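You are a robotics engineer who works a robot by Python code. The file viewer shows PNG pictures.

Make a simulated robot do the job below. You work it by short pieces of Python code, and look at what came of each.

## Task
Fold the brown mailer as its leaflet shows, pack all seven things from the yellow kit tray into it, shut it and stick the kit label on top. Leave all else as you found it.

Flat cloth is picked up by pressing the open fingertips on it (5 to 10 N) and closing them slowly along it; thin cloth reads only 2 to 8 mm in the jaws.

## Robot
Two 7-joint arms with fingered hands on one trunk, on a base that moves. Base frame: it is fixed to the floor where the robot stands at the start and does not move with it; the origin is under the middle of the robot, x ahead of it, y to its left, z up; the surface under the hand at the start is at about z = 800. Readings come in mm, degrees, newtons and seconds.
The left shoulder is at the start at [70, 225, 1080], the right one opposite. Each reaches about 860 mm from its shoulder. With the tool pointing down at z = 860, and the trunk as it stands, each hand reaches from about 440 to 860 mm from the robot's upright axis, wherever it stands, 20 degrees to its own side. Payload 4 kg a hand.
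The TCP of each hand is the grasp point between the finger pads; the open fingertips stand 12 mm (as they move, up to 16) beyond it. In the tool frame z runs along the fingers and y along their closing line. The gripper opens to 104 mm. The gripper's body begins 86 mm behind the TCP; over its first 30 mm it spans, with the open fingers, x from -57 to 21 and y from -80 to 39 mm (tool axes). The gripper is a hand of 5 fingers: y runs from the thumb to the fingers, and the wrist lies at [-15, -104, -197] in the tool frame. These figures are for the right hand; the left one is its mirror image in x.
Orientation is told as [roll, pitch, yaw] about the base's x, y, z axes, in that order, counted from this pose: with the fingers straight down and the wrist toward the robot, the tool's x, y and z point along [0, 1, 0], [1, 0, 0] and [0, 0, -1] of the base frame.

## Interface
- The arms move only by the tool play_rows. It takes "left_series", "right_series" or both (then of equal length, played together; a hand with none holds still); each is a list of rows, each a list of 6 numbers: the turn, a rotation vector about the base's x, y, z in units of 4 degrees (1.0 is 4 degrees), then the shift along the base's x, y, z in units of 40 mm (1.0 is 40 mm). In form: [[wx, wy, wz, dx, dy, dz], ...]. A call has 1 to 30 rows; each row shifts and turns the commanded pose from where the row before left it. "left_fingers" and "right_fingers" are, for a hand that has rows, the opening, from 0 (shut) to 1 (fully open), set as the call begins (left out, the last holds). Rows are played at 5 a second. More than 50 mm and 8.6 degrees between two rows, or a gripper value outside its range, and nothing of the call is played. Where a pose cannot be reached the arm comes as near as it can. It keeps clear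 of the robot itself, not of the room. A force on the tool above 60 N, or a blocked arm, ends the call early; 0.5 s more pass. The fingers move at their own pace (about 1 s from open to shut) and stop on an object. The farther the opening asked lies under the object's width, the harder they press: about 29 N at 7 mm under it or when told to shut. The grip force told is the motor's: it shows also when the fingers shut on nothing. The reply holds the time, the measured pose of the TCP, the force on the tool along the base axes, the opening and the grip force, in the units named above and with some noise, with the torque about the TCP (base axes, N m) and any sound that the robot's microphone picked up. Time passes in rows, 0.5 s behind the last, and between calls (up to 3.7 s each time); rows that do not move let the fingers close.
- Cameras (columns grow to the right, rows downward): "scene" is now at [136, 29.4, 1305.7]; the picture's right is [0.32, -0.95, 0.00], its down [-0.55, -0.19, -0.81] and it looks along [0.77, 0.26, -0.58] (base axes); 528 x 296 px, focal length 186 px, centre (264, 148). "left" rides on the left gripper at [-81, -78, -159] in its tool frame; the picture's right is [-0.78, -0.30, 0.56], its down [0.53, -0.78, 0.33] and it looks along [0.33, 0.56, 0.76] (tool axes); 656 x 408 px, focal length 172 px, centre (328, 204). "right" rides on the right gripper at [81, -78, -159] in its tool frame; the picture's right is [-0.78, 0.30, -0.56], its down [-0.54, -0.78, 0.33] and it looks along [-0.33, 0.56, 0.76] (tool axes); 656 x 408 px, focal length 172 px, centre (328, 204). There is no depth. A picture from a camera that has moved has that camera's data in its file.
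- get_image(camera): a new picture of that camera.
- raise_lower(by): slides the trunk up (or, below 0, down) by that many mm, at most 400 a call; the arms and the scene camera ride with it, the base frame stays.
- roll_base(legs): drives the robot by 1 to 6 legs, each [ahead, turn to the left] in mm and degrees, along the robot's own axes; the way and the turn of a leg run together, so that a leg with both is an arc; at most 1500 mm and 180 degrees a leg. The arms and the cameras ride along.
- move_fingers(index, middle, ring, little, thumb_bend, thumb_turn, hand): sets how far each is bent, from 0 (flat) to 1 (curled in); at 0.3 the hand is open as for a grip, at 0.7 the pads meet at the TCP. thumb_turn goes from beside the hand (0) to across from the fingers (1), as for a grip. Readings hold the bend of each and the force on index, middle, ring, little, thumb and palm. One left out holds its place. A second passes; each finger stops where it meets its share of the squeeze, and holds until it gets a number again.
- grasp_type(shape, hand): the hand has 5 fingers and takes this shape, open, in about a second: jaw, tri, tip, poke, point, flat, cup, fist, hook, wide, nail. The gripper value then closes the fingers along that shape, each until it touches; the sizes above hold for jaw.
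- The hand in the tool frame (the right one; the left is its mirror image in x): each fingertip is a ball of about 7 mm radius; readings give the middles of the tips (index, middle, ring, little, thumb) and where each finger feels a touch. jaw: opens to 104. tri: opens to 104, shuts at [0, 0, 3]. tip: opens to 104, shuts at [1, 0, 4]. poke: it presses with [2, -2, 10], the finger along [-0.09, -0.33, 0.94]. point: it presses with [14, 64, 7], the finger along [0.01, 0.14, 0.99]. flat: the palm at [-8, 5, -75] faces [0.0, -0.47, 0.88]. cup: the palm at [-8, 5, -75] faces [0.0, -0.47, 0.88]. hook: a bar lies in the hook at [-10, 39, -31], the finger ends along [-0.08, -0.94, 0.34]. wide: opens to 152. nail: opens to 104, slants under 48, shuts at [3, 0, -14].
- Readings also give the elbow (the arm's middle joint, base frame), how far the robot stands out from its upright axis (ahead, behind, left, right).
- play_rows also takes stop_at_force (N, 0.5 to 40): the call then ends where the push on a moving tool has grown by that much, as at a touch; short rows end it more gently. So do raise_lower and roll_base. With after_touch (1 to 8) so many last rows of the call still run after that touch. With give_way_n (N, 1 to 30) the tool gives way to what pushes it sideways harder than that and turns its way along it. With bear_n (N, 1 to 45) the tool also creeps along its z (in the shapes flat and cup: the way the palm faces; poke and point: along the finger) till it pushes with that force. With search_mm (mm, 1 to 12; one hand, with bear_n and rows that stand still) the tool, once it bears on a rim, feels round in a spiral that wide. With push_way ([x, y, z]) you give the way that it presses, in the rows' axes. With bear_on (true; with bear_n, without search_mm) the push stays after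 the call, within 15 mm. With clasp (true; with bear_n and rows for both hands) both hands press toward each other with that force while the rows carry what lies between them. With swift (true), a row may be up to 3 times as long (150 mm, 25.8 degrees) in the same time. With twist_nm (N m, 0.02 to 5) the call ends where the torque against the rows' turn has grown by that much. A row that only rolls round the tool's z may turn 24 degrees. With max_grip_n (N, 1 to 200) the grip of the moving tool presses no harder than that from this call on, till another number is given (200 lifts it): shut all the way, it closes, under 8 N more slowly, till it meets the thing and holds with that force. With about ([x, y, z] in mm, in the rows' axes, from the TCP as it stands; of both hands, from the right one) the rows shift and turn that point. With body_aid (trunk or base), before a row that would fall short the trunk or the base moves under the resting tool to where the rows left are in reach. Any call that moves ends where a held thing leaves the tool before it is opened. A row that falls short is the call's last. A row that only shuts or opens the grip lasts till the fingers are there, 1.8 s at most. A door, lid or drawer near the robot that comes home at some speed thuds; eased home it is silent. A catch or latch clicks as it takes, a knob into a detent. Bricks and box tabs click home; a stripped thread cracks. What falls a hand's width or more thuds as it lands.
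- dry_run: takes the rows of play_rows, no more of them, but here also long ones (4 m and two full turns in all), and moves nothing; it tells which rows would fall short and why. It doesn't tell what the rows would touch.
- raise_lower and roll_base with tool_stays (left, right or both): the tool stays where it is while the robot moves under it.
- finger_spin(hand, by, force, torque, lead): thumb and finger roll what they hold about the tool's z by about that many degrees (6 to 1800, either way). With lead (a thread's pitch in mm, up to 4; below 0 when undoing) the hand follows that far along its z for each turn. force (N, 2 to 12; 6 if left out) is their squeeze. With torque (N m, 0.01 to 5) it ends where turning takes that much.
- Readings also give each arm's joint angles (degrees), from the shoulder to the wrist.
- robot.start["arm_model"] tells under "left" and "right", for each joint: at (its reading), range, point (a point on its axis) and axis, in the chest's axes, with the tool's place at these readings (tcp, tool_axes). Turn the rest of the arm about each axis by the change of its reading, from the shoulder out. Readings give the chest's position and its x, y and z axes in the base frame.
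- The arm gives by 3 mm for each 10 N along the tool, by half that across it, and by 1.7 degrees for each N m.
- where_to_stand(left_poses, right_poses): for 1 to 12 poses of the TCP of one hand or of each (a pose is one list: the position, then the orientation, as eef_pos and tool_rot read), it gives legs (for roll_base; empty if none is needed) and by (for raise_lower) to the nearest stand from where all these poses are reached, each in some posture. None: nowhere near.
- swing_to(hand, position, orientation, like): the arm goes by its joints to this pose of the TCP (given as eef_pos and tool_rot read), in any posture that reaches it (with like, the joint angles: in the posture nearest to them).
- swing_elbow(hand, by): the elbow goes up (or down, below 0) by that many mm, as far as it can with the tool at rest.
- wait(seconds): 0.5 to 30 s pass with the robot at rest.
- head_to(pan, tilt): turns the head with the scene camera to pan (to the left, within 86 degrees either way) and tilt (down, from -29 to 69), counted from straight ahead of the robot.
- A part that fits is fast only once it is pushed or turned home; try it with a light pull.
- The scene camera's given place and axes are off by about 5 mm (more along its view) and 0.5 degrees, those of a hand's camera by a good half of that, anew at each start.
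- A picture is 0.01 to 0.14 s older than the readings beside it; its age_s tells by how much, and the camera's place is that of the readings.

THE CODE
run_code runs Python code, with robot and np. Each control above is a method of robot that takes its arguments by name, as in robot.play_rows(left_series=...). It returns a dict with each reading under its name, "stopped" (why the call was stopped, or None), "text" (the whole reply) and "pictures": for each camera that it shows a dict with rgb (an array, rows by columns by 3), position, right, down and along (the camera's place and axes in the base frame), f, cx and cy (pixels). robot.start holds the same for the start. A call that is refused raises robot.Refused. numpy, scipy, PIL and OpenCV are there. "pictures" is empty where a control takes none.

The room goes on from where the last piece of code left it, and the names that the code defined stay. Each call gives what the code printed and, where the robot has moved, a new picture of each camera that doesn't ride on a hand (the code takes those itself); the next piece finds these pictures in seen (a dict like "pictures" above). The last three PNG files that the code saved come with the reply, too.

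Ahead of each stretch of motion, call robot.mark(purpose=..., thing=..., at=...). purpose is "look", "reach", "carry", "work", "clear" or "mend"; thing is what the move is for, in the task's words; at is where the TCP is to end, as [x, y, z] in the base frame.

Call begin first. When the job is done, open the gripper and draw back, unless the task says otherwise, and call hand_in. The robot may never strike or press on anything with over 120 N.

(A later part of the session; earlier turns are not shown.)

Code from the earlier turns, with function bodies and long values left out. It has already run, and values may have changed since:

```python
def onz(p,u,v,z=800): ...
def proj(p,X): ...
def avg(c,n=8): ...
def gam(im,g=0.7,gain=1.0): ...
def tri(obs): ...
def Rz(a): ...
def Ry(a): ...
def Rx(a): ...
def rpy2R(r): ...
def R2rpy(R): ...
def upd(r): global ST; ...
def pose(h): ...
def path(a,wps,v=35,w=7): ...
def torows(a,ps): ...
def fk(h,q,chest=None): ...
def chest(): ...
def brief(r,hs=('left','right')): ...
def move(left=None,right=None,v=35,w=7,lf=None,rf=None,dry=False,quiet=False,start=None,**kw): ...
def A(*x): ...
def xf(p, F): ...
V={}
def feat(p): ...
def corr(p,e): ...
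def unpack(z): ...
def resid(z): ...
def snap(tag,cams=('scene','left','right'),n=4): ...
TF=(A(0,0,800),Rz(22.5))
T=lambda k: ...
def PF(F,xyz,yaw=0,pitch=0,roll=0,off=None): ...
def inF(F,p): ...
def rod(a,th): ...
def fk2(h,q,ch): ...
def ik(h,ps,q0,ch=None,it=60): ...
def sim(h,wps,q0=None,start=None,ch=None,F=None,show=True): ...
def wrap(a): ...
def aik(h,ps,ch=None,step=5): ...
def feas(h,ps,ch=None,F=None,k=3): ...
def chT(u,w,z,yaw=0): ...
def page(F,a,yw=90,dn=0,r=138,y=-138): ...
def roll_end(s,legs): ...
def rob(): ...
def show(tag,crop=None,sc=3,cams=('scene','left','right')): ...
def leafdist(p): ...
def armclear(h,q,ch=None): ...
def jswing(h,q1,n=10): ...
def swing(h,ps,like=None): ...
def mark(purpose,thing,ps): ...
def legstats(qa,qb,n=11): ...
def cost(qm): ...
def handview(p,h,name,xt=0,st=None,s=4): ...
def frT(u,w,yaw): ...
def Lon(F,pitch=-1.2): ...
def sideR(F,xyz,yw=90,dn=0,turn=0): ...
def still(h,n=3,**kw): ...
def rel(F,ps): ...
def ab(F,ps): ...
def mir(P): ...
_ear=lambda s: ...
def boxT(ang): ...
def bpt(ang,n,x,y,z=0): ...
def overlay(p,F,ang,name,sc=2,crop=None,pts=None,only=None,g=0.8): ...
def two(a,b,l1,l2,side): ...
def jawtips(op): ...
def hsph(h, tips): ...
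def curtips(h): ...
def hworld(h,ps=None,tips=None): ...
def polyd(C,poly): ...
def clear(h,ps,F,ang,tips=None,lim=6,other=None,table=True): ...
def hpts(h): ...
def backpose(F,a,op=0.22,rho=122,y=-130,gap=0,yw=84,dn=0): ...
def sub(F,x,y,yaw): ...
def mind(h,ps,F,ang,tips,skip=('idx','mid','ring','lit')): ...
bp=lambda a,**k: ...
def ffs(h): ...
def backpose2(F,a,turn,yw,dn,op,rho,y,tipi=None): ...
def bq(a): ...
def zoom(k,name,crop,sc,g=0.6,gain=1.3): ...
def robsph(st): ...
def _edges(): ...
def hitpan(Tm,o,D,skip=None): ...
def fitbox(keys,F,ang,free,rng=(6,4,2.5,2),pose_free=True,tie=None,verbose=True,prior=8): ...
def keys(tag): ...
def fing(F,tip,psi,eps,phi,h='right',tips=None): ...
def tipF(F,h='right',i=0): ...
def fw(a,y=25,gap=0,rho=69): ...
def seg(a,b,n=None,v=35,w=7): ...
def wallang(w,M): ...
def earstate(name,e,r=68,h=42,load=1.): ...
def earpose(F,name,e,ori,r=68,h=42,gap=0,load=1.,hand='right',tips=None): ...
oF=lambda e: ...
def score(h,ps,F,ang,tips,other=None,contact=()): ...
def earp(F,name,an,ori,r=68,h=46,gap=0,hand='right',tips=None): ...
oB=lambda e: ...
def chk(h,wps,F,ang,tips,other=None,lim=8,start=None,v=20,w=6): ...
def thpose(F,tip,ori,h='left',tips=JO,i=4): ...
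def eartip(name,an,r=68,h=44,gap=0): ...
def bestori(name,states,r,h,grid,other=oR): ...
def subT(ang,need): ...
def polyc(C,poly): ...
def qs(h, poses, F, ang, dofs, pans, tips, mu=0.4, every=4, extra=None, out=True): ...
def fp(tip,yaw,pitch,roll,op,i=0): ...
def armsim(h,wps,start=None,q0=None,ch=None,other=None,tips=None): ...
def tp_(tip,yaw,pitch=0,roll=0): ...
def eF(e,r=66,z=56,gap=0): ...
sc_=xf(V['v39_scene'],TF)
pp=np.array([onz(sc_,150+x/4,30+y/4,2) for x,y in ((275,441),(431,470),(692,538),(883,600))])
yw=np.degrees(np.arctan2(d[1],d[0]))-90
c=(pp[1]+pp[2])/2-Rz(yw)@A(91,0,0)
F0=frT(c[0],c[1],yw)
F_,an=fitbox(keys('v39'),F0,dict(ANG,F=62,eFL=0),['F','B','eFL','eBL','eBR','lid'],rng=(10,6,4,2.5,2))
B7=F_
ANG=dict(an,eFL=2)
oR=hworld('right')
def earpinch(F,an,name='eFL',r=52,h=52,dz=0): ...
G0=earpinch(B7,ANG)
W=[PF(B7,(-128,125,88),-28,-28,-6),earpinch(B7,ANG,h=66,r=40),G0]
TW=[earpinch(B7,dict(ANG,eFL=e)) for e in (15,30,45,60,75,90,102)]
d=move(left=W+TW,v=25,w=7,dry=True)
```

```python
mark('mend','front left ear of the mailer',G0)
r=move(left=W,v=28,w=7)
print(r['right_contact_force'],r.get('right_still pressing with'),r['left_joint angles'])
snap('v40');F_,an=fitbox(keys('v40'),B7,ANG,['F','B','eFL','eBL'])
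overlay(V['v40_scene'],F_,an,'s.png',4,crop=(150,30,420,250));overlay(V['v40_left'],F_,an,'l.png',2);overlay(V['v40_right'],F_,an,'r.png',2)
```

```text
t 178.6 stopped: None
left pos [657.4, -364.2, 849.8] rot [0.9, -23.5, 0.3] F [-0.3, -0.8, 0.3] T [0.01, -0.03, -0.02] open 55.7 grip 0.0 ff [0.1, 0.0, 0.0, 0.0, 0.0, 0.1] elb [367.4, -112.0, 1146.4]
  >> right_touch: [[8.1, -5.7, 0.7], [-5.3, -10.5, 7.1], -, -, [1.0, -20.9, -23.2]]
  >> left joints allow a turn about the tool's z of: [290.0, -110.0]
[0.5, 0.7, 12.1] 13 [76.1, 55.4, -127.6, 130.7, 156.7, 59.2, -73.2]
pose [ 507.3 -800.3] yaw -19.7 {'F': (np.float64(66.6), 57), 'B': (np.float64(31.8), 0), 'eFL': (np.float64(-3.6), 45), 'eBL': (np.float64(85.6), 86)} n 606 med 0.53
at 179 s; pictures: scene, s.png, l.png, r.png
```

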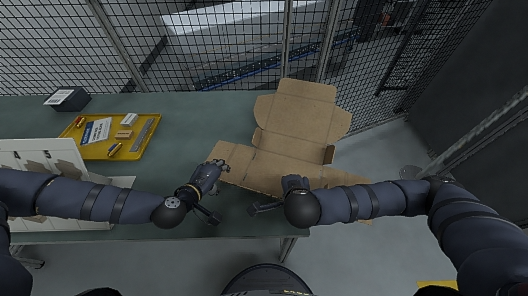

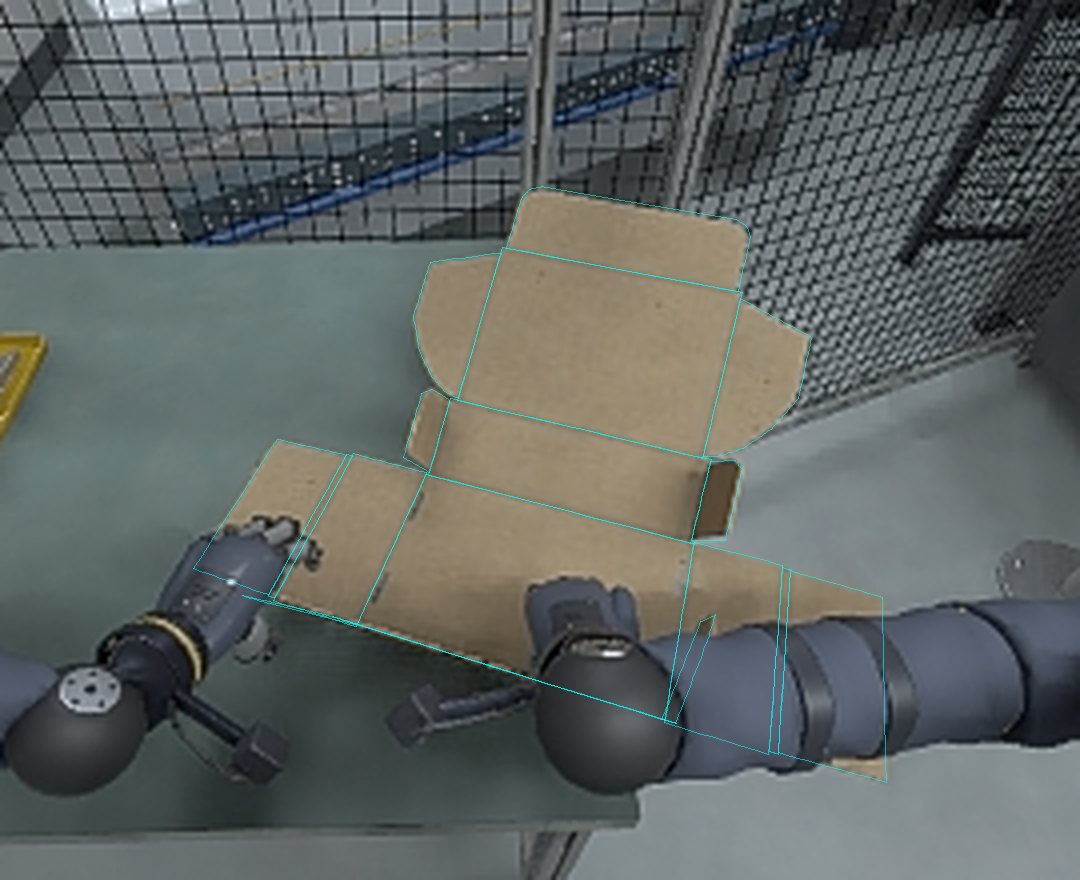

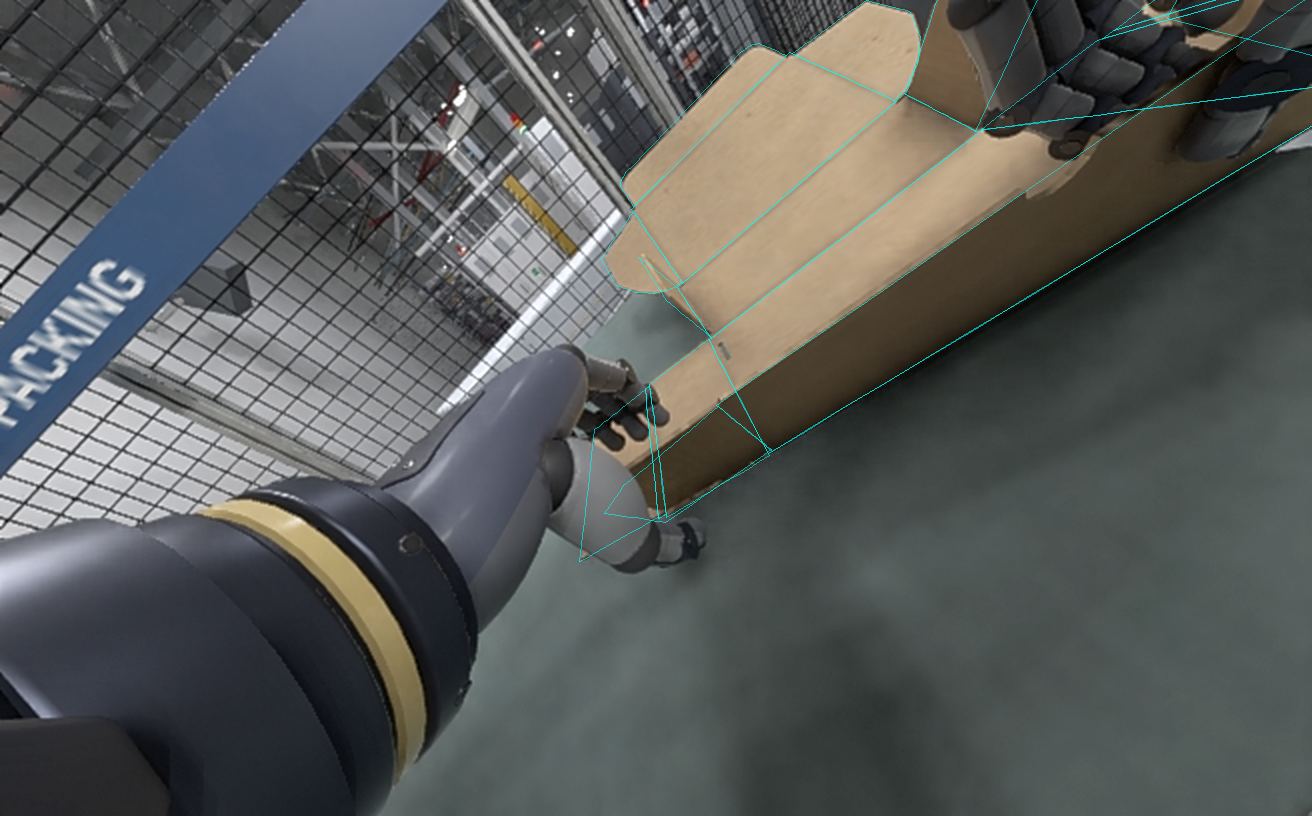

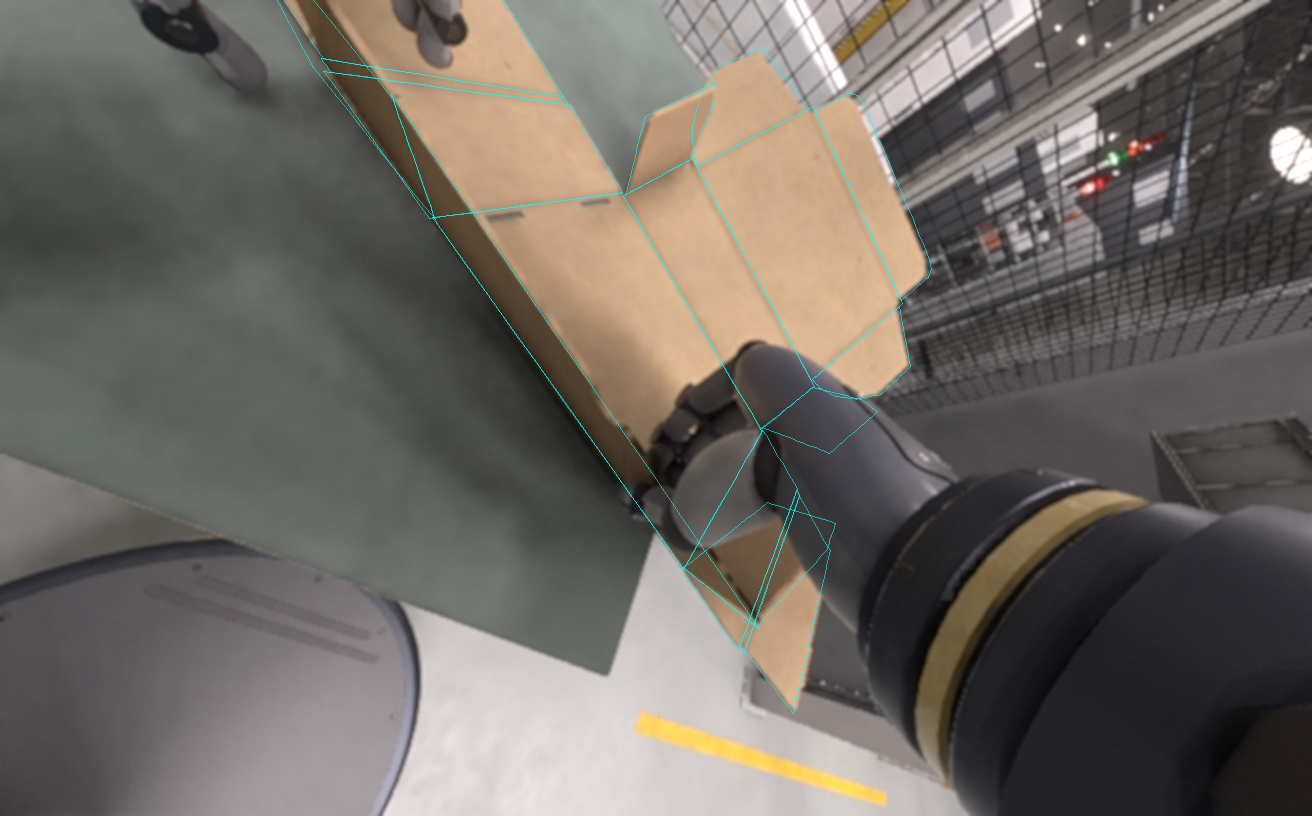

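```python
B7=F_;ANG=dict(an,eFL=0)
G0=earpinch(B7,ANG)
r=move(left=[G0+(1,),G0+(5,)],lf=0.0,max_grip_n=30);print(r['left_bend'],r['left_fingertips'])
if r['left_grasp_force']>15 and min(r['left_finger forces'][0],r['left_finger forces'][4])>2:
    TW=[earpinch(B7,dict(ANG,eFL=e)) for e in (15,30)]
    mark('work','front left ear of the mailer',earpinch(B7,dict(ANG,eFL=102)))
    r=move(left=TW,v=20,w=7.6);print(r['left_fingertips'],r['right_contact_force'],r['right_torque'])
snap('v41');F_,an=fitbox(keys('v41'),B7,dict(ANG,eFL=25),['F','B','eFL','eBL'])
overlay(V['v41_scene'],F_,an,'s.png',4,crop=(150,30,420,250));overlay(V['v41_left'],F_,an,'l.png',2);overlay(V['v41_right'],F_,an,'r.png',2)
```

```text
t 180.3 stopped: None
left pos [654.5, -363.8, 849.1] rot [-0.2, -23.4, 3.1] F [0.5, 0.0, 0.2] T [0.0, 0.01, 0.02] open 19.8 grip 0.1 ff [0.0, 0.0, 0.0, 0.0, 0.0, 0.1] elb [369.5, -112.7, 1144.3]
  >> left_mean force: [0.21, 0.08, 0.08]
  >> right_mean force: [2.13, 0.85, 12.27]
  >> right_touch: [[8.0, -5.8, -0.7], [-5.9, -10.8, 6.6], -, -, [1.3, -21.4, -23.1]]
  >> left joints allow a turn about the tool's z of: [290.0, -20.0]
[0.63, 0.66, 0.68, 0.68, 0.61, 1.0] [[-6.3, 17.0, 3.3], [11.0, 11.8, 4.4], [28.5, 9.3, 1.6], [42.8, 11.4, -12.5], [-0.6, -18.8, 3.1]]
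pose [ 507.7 -799.7] yaw -19.7 {'F': (np.float64(66.8), 56), 'B': (np.float64(31.9), 0), 'eFL': (np.float64(12.5), 10), 'eBL': (np.float64(85.9), 82)} n 565 med 0.53
at 181 s; pictures: scene, s.png, l.png, r.png
```

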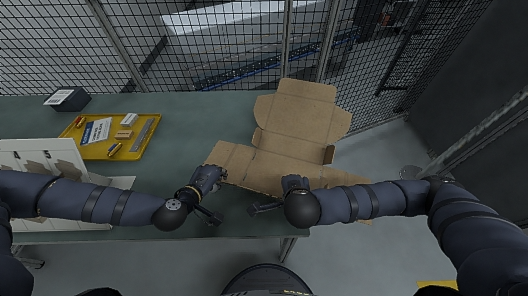

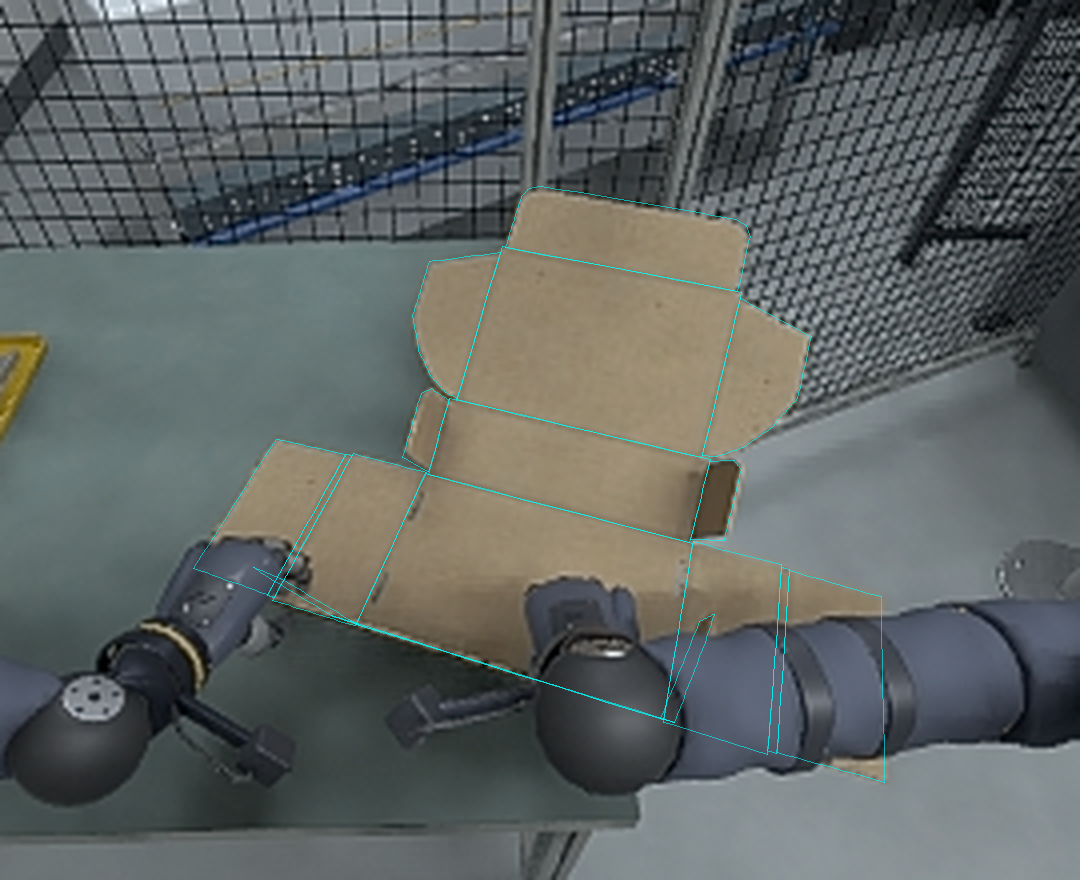

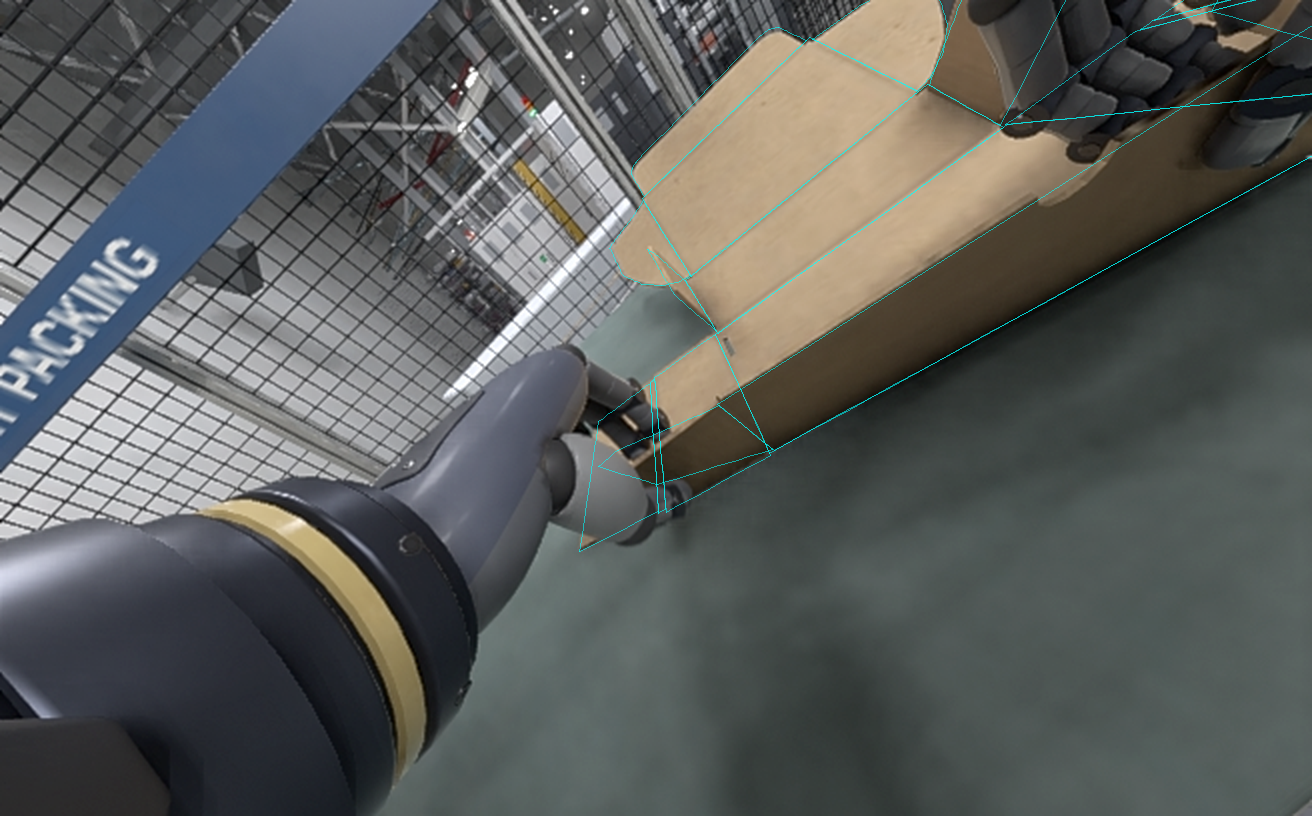

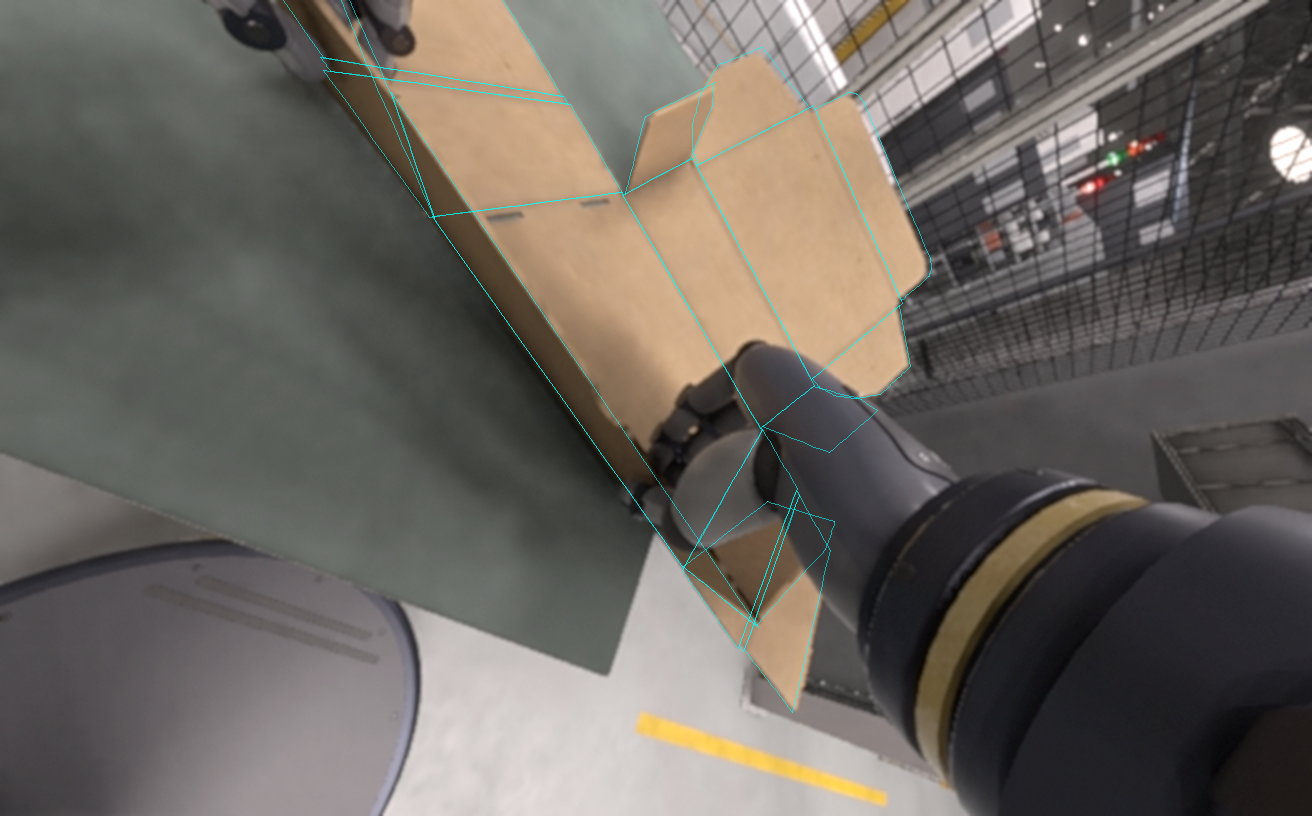

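```python
r=still('left',3,left_fingers=0.0);print(r['left_bend'],r['left_fingertips'])
if r['left_grasp_force']>15 and min(r['left_finger forces'][0],r['left_finger forces'][4])>2:
    TW=[earpinch(B7,dict(ANG,eFL=e)) for e in (15,30)]
    mark('work','front left ear of the mailer',earpinch(B7,dict(ANG,eFL=102)))
    r=move(left=TW,v=20,w=7.6);print(r['left_fingertips'],r['right_contact_force'],r['right_torque'])
snap('v42');F_,an=fitbox(keys('v42'),B7,dict(ANG,eFL=25),['F','B','eFL','eBL'])
overlay(V['v42_scene'],F_,an,'s.png',4,crop=(150,30,420,250));overlay(V['v42_left'],F_,an,'l.png',2);overlay(V['v42_right'],F_,an,'r.png',2)
```

```text
t 182.6 stopped: None
left pos [654.6, -364.0, 849.2] rot [-0.1, -23.4, 2.9] F [-1.4, 0.4, 0.7] T [0.03, -0.01, -0.07] open 0.2 grip 28.8 ff [12.7, 9.3, 2.8, 0.0, 26.6, 0.0] elb [369.5, -112.7, 1144.3]
  >> left_mean force: [-0.25, 0.63, 0.21]
  >> left_touch: [[-5.3, -0.3, 4.1], [11.6, -0.9, 4.7], [26.9, -1.4, -1.0], -, [-0.5, -3.4, 2.7]]
  >> right_mean force: [2.15, 0.31, 12.59]
  >> right_touch: [[8.1, -6.1, -0.5], [-6.4, -10.7, 7.3], -, -, [2.1, -13.2, 0.2]]
  >> left joints allow a turn about the tool's z of: [290.0, -20.0]
[0.71, 0.71, 0.71, 0.72, 0.68, 1.0] [[-6.7, 4.1, 3.2], [10.6, 3.7, 4.1], [27.0, 3.7, -1.4], [42.7, 2.1, -11.8], [-0.4, -7.8, 2.4]]
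t 183.8 stopped: None
left pos [677.5, -370.5, 858.7] rot [12.3, -20.3, -29.5] F [-1.0, 1.7, -1.9] T [-0.02, 0.0, -0.08] open 0.2 grip 28.6 ff [12.6, 9.2, 2.2, 0.0, 26.9, 0.1] elb [373.7, -111.7, 1192.9]
  >> left_touch: [[-5.8, -0.8, 2.6], [9.0, -1.5, 4.5], [26.5, -1.8, -1.3], -, [-1.1, -3.3, 1.7]]
  >> right_touch: [[7.6, -6.0, -0.2], [-5.5, -11.2, 7.6], -, -, [0.9, -21.2, -22.7]]
  >> left joints allow a turn about the tool's z of: [260.0, -40.0]
[[-6.7, 4.1, 3.2], [9.4, 3.8, 3.9], [26.7, 3.1, -0.6], [42.7, 2.1, -11.8], [-0.8, -8.2, 1.8]] [1.7, -0.1, 13.9] [0.04, -0.2, -0.07]
pose [ 506.8 -799.7] yaw -19.6 {'F': (np.float64(67.0), 55), 'B': (np.float64(31.7), 0), 'eFL': (np.float64(26.3), 15), 'eBL': (np.float64(85.6), 61)} n 588 med 0.47
at 184 s; pictures: scene, s.png, l.png, r.png
```

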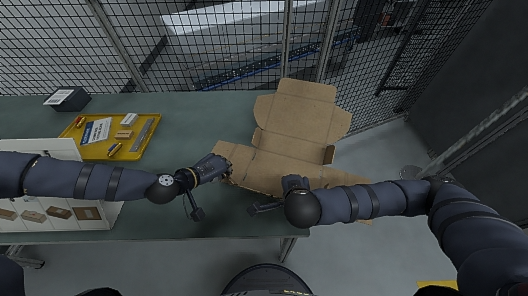

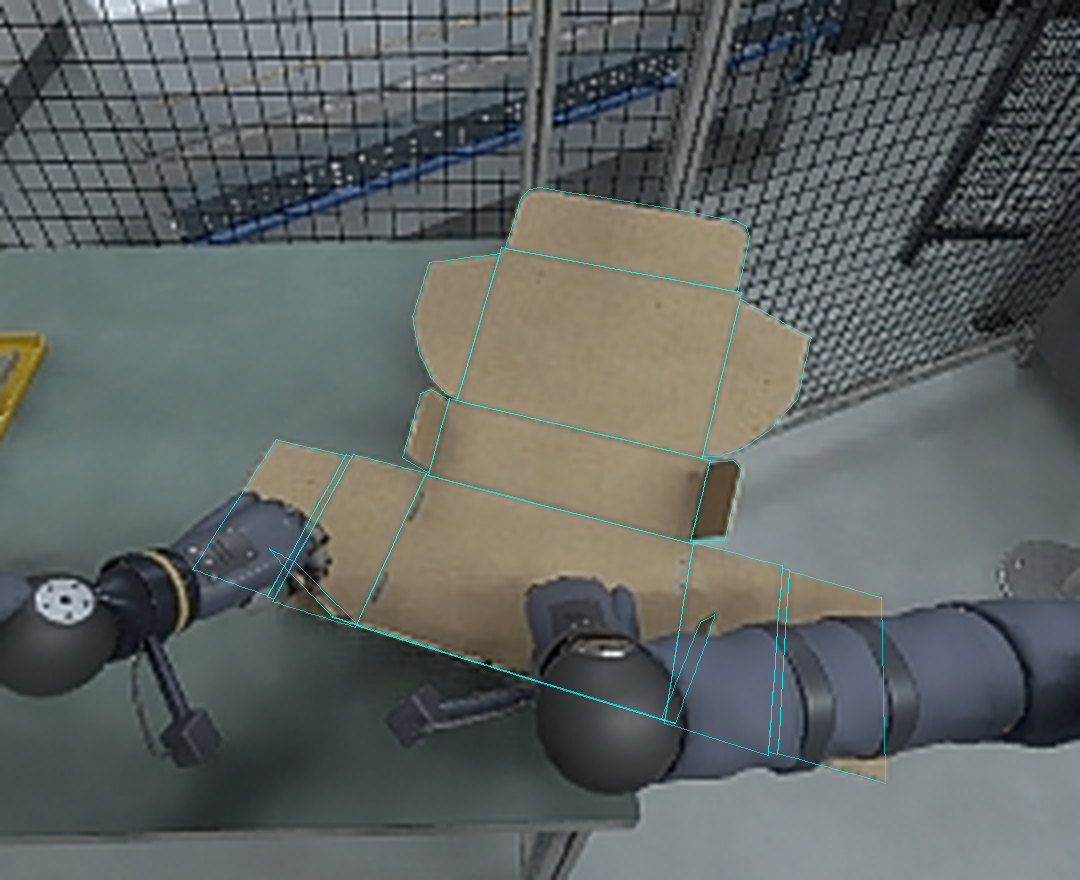

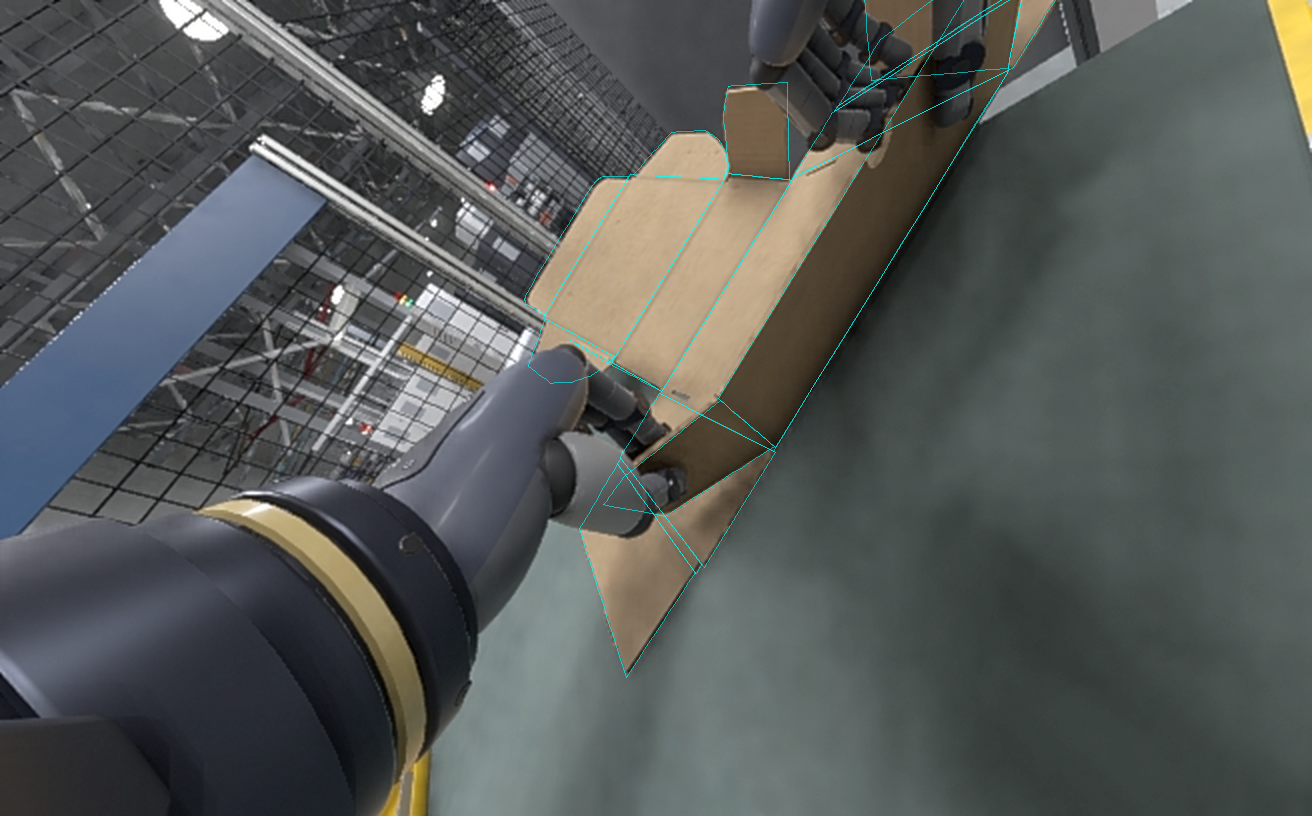

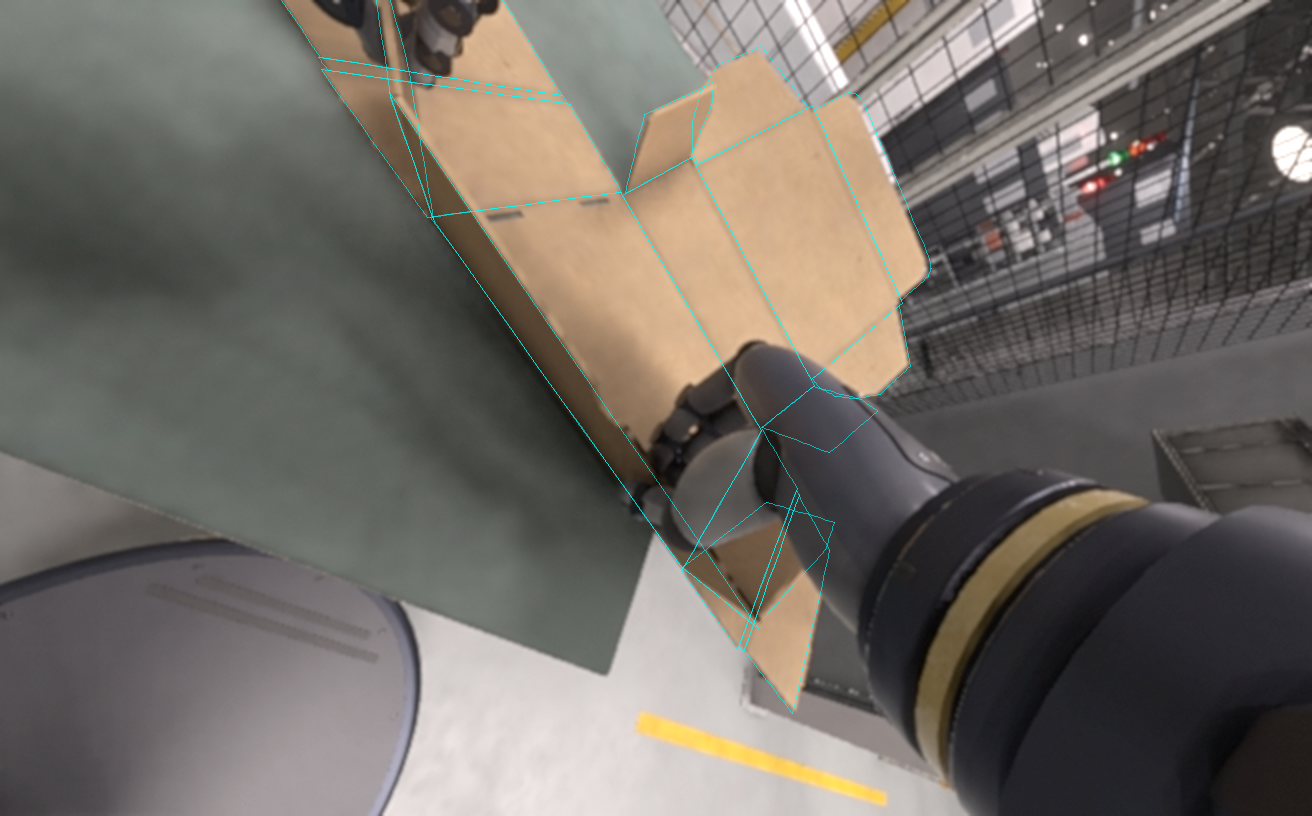

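```python
B7=F_;ANG=dict(ANG,F=67,eFL=30)
TW=[earpinch(B7,dict(ANG,eFL=e)) for e in (44,58,72,86,100)]
r=move(left=TW,v=20,w=7.2);print(r['left_fingertips'],r['right_contact_force'],r['right_torque'],r['left_joint angles'])
snap('v43');F_,an=fitbox(keys('v43'),B7,dict(ANG,eFL=97),['F','B','eFL','eBL'])
pin_w=(tipF(F_,'right',4)+(tipF(F_,'right',0)+tipF(F_,'right',1))/2)/2;print(pin_w)
hp=np.hypot(pin_w[0]+91,pin_w[2]-1);Pw=F_[0]+F_[1]@A(pin_w[0],pin_w[1],0)
def Fturn(yaw,th):
    R=TF[1]@Rz(yaw);return (Pw-R@A(-91-hp*np.cos(np.radians(th)),pin_w[1],0),R)
th0=np.degrees(np.arctan2(pin_w[2]-1,-91-pin_w[0]));y0=np.degrees(np.arctan2(*(TF[1].T@F_[1])[[1,0],0]));print(hp,th0,y0)
def earF(F,an,name='eFL'): return ab(F,(boxT(an)[name][1],boxT(an)[name][0]))
relL=rel(earF(Fturn(y0,th0),dict(an,F=th0,eFL=100)),pose('left'))
TN=[ab(earF(Fturn(y0+(2.5-y0)*t,th0+(86-th0)*t),dict(an,F=th0+(86-th0)*t,eFL=100+8*t)),relL) for t in (.2,.4,.6,.8,1)]
print(np.round(inF(TF,Fturn(2.5,86)[0])),[np.round(inF(TF,x[0])) for x in TN])
armsim('left',TN,other=hworld('right'),tips=jawtips(0.03));move(left=TN,v=15,dry=True)
overlay(V['v43_scene'],F_,an,'s.png',4,crop=(150,30,420,250));overlay(V['v43_left'],F_,an,'l.png',2)
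```

```text
t 186.3 stopped: None
left pos [705.2, -421.1, 869.1] rot [22.7, 4.0, -96.4] F [-0.9, 1.8, -3.6] T [-0.04, 0.08, -0.05] open 0.2 grip 28.9 ff [13.4, 8.6, 1.8, 0.1, 25.3, 0.0] elb [467.6, -156.0, 1245.5]
  >> left_touch: [[-7.8, 0.3, 3.0], [9.4, -1.0, 4.2], [26.1, -1.9, -1.3], -, [-0.4, -3.1, 1.7]]
  >> right_touch: [[9.3, -6.5, 0.2], [-6.4, -11.1, 5.4], -, -, [0.7, -22.3, -24.7]]
  >> left joints allow a turn about the tool's z of: [200.0, -80.0]
[[-8.2, 4.4, 2.5], [9.4, 3.8, 3.9], [26.7, 3.1, -0.6], [42.7, 2.1, -11.8], [-0.9, -7.4, 2.1]] [0.9, -3.5, 13.0] [0.07, -0.27, -0.08] [100.6, 37.3, -131.6, 108.4, 124.2, -20.7, -88.7]
pose [ 504.7 -799.4] yaw -18.8 {'F': (np.float64(66.7), 52), 'B': (np.float64(31.9), 0), 'eFL': (np.float64(97.7), 27), 'eBL': (np.float64(85.5), 66)} n 504 med 0.53
[-108.45  -51.37   50.13]
52.13354319081503 70.45011960889437 -18.829314663650333
[ 478. -758.    0.] [array([ 479., -653.,   67.]), array([ 467., -648.,   65.]), array([ 455., -644.,   63.]), array([ 442., -641.,   60.]), array([ 429., -639.,   58.])]
left err 0/0 q [ 102.   36. -134.  109.  125.  -20.  -84.] elb [ 373. -324.  455.] wr [ 473. -548.  265.] leaf 159 oth 94
left err 0/0 q [ 104.   36. -137.  111.  125.  -19.  -80.] elb [ 373. -327.  463.] wr [ 466. -547.  265.] leaf 164 oth 94
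left err 0/0 q [ 105.   35. -138.  112.  126.  -19.  -77.] elb [ 373. -328.  468.] wr [ 460. -546.  264.] leaf 167 oth 95
left err 0/0 q [ 106.   35. -140.  113.  127.  -18.  -74.] elb [ 373. -329.  471.] wr [ 454. -544.  262.] leaf 168 oth 94
left err 0/0 q [ 106.   35. -141.  114.  128.  -17.  -72.] elb [ 372. -328.  471.] wr [ 447. -541.  259.] leaf 168 oth 89
5 every row is in reach
left fingertips at the last pose, as now bent (base frame): [[633.0, -430.0, 853.0], [650.0, -428.0, 854.0], [667.0, -426.0, 862.0], [681.0, -423.0, 874.0], [637.0, -418.0, 855.0]]
at 186 s; pictures: scene, s.png, l.png
```

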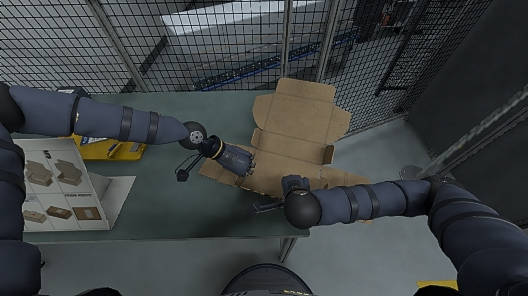

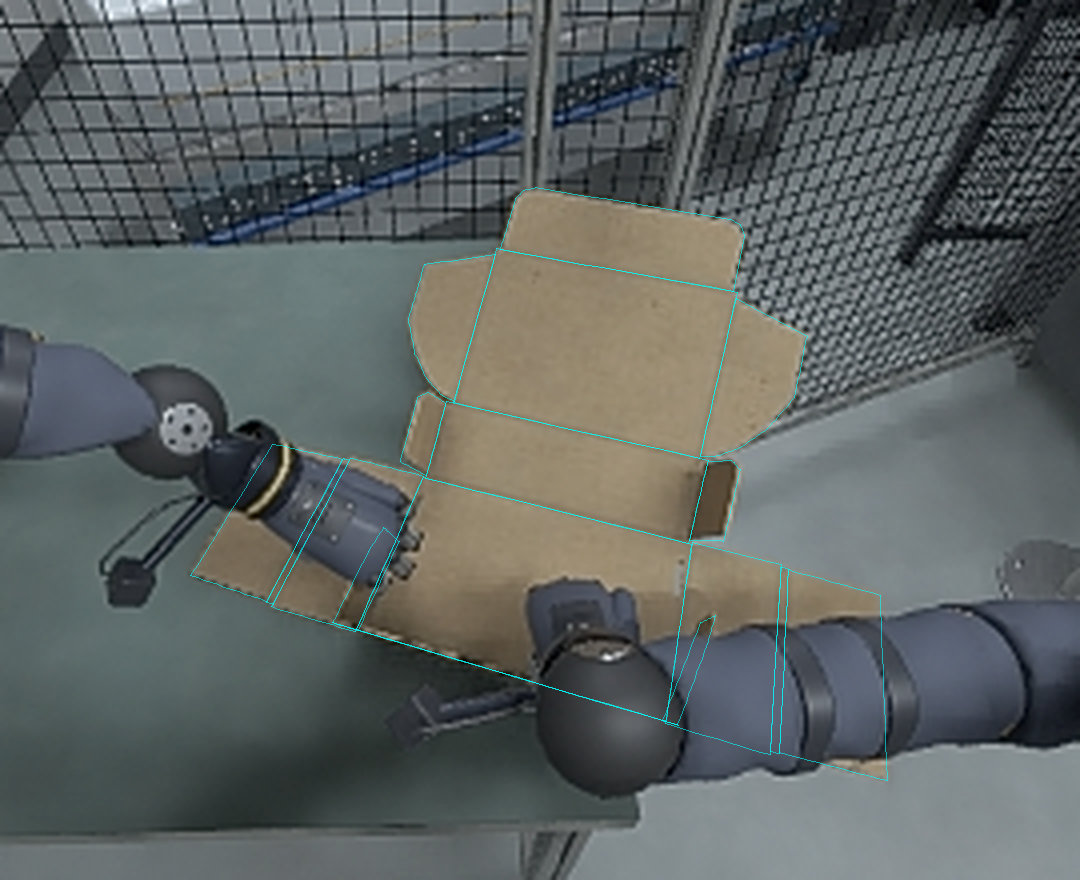

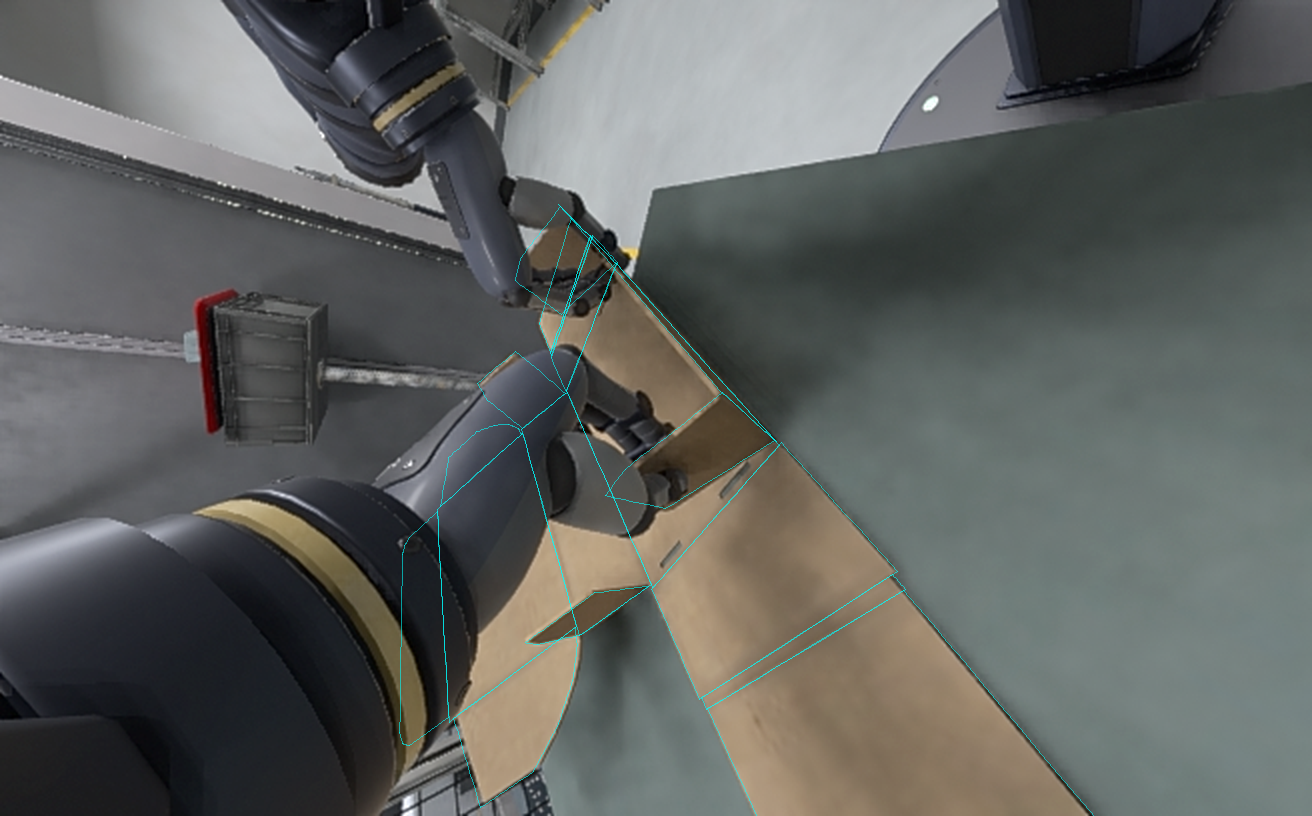

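```python
th0=66.7;hp=52.5;Pw=F_[0]+F_[1]@A(-91-hp*np.cos(np.radians(th0)),pin_w[1],0)
relL=rel(earF(Fturn(y0,th0),dict(an,F=th0,eFL=98)),pose('left'))
TN=[ab(earF(Fturn(y0+(2.5-y0)*t,th0+(86-th0)*t),dict(an,F=th0+(86-th0)*t,eFL=98+12*t)),relL) for t in (.2,.4,.6,.8,1)]
mark('mend','mailer, turned back square',TN[-1])
r=still('right',2,bear_n=4,bear_on=True,push_way=[0,0,-1])
r=move(left=[x+(2,) for x in TN]);print(r['left_fingertips'],r['right_contact_force'],r['right_torque'],r['right_finger forces'],r['right_eef_pos'],r.get('right_still pressing with'))
snap('v44');F_,an=fitbox(keys('v44'),Fturn(2.5,86),dict(ANG,F=86,eFL=108),['F','B','eFL','eBL'])
overlay(V['v44_scene'],F_,an,'s.png',4,crop=(150,30,420,250));overlay(V['v44_left'],F_,an,'l.png',2);overlay(V['v44_right'],F_,an,'r.png',2)
```

```text
t 186.9 stopped: None
right pos [677.9, -598.4, 851.7] rot [-7.8, -0.4, 24.5] F [1.4, -1.9, 6.3] T [0.06, -0.27, -0.11] open 2.5 grip 18.9 ff [17.4, 3.8, 0.0, 0.0, 17.9, 0.0] elb [719.9, -907.8, 1023.9]
  >> left_mean force: [-0.91, 2.01, -1.91]
  >> left_touch: [[-7.9, 0.4, 2.8], [10.5, -0.5, 3.5], [25.4, -2.2, -0.8], -, [-1.2, -3.2, 2.3]]
  >> right_mean force: [1.35, -1.86, 8.02]
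  >> right_touch: [[9.4, -5.7, -0.2], [-7.1, -10.4, 6.5], -, -, [0.8, -20.9, -22.4]]
  >> right joints allow a turn about the tool's z of: [10.0, -270.0]
t 189.4 stopped: None
left pos [642.9, -428.8, 856.7] rot [3.6, 1.5, -87.9] F [1.7, 2.8, 5.2] T [-0.06, 0.0, -0.09] open 0.2 grip 29.5 ff [13.0, 10.6, 1.8, 0.0, 28.0, 0.0] elb [455.1, -144.4, 1224.9]
  >> left_touch: [[-5.2, -0.4, 2.8], [10.6, -1.1, 3.6], [26.9, -2.4, -1.1], -, [-0.1, -3.2, 2.2]]
  >> right_touch: [[7.6, -9.9, -3.9], [-9.5, -10.4, 0.7], -, -, [2.2, -13.6, 3.2]]
  >> left joints allow a turn about the tool's z of: [160.0, -20.0]
[[-5.1, 3.4, 3.8], [12.0, 3.6, 3.9], [27.4, 1.9, -1.2], [42.7, 2.1, -11.8], [0.0, -8.4, 2.1]] [-1.4, -1.9, 5.1] [-0.06, 0.08, 0.08] [3.2, 9.9, 0.0, 0.0, 15.1, 0.0] [674.7, -599.1, 853.9] 4
pose [ 478.2 -760.9] yaw 1.1 {'F': (np.float64(83.8), 52), 'B': (np.float64(32.9), 0), 'eFL': (np.float64(107.2), 16), 'eBL': (np.float64(86.2), 40)} n 450 med 0.53
at 189 s; pictures: scene, s.png, l.png, r.png
```

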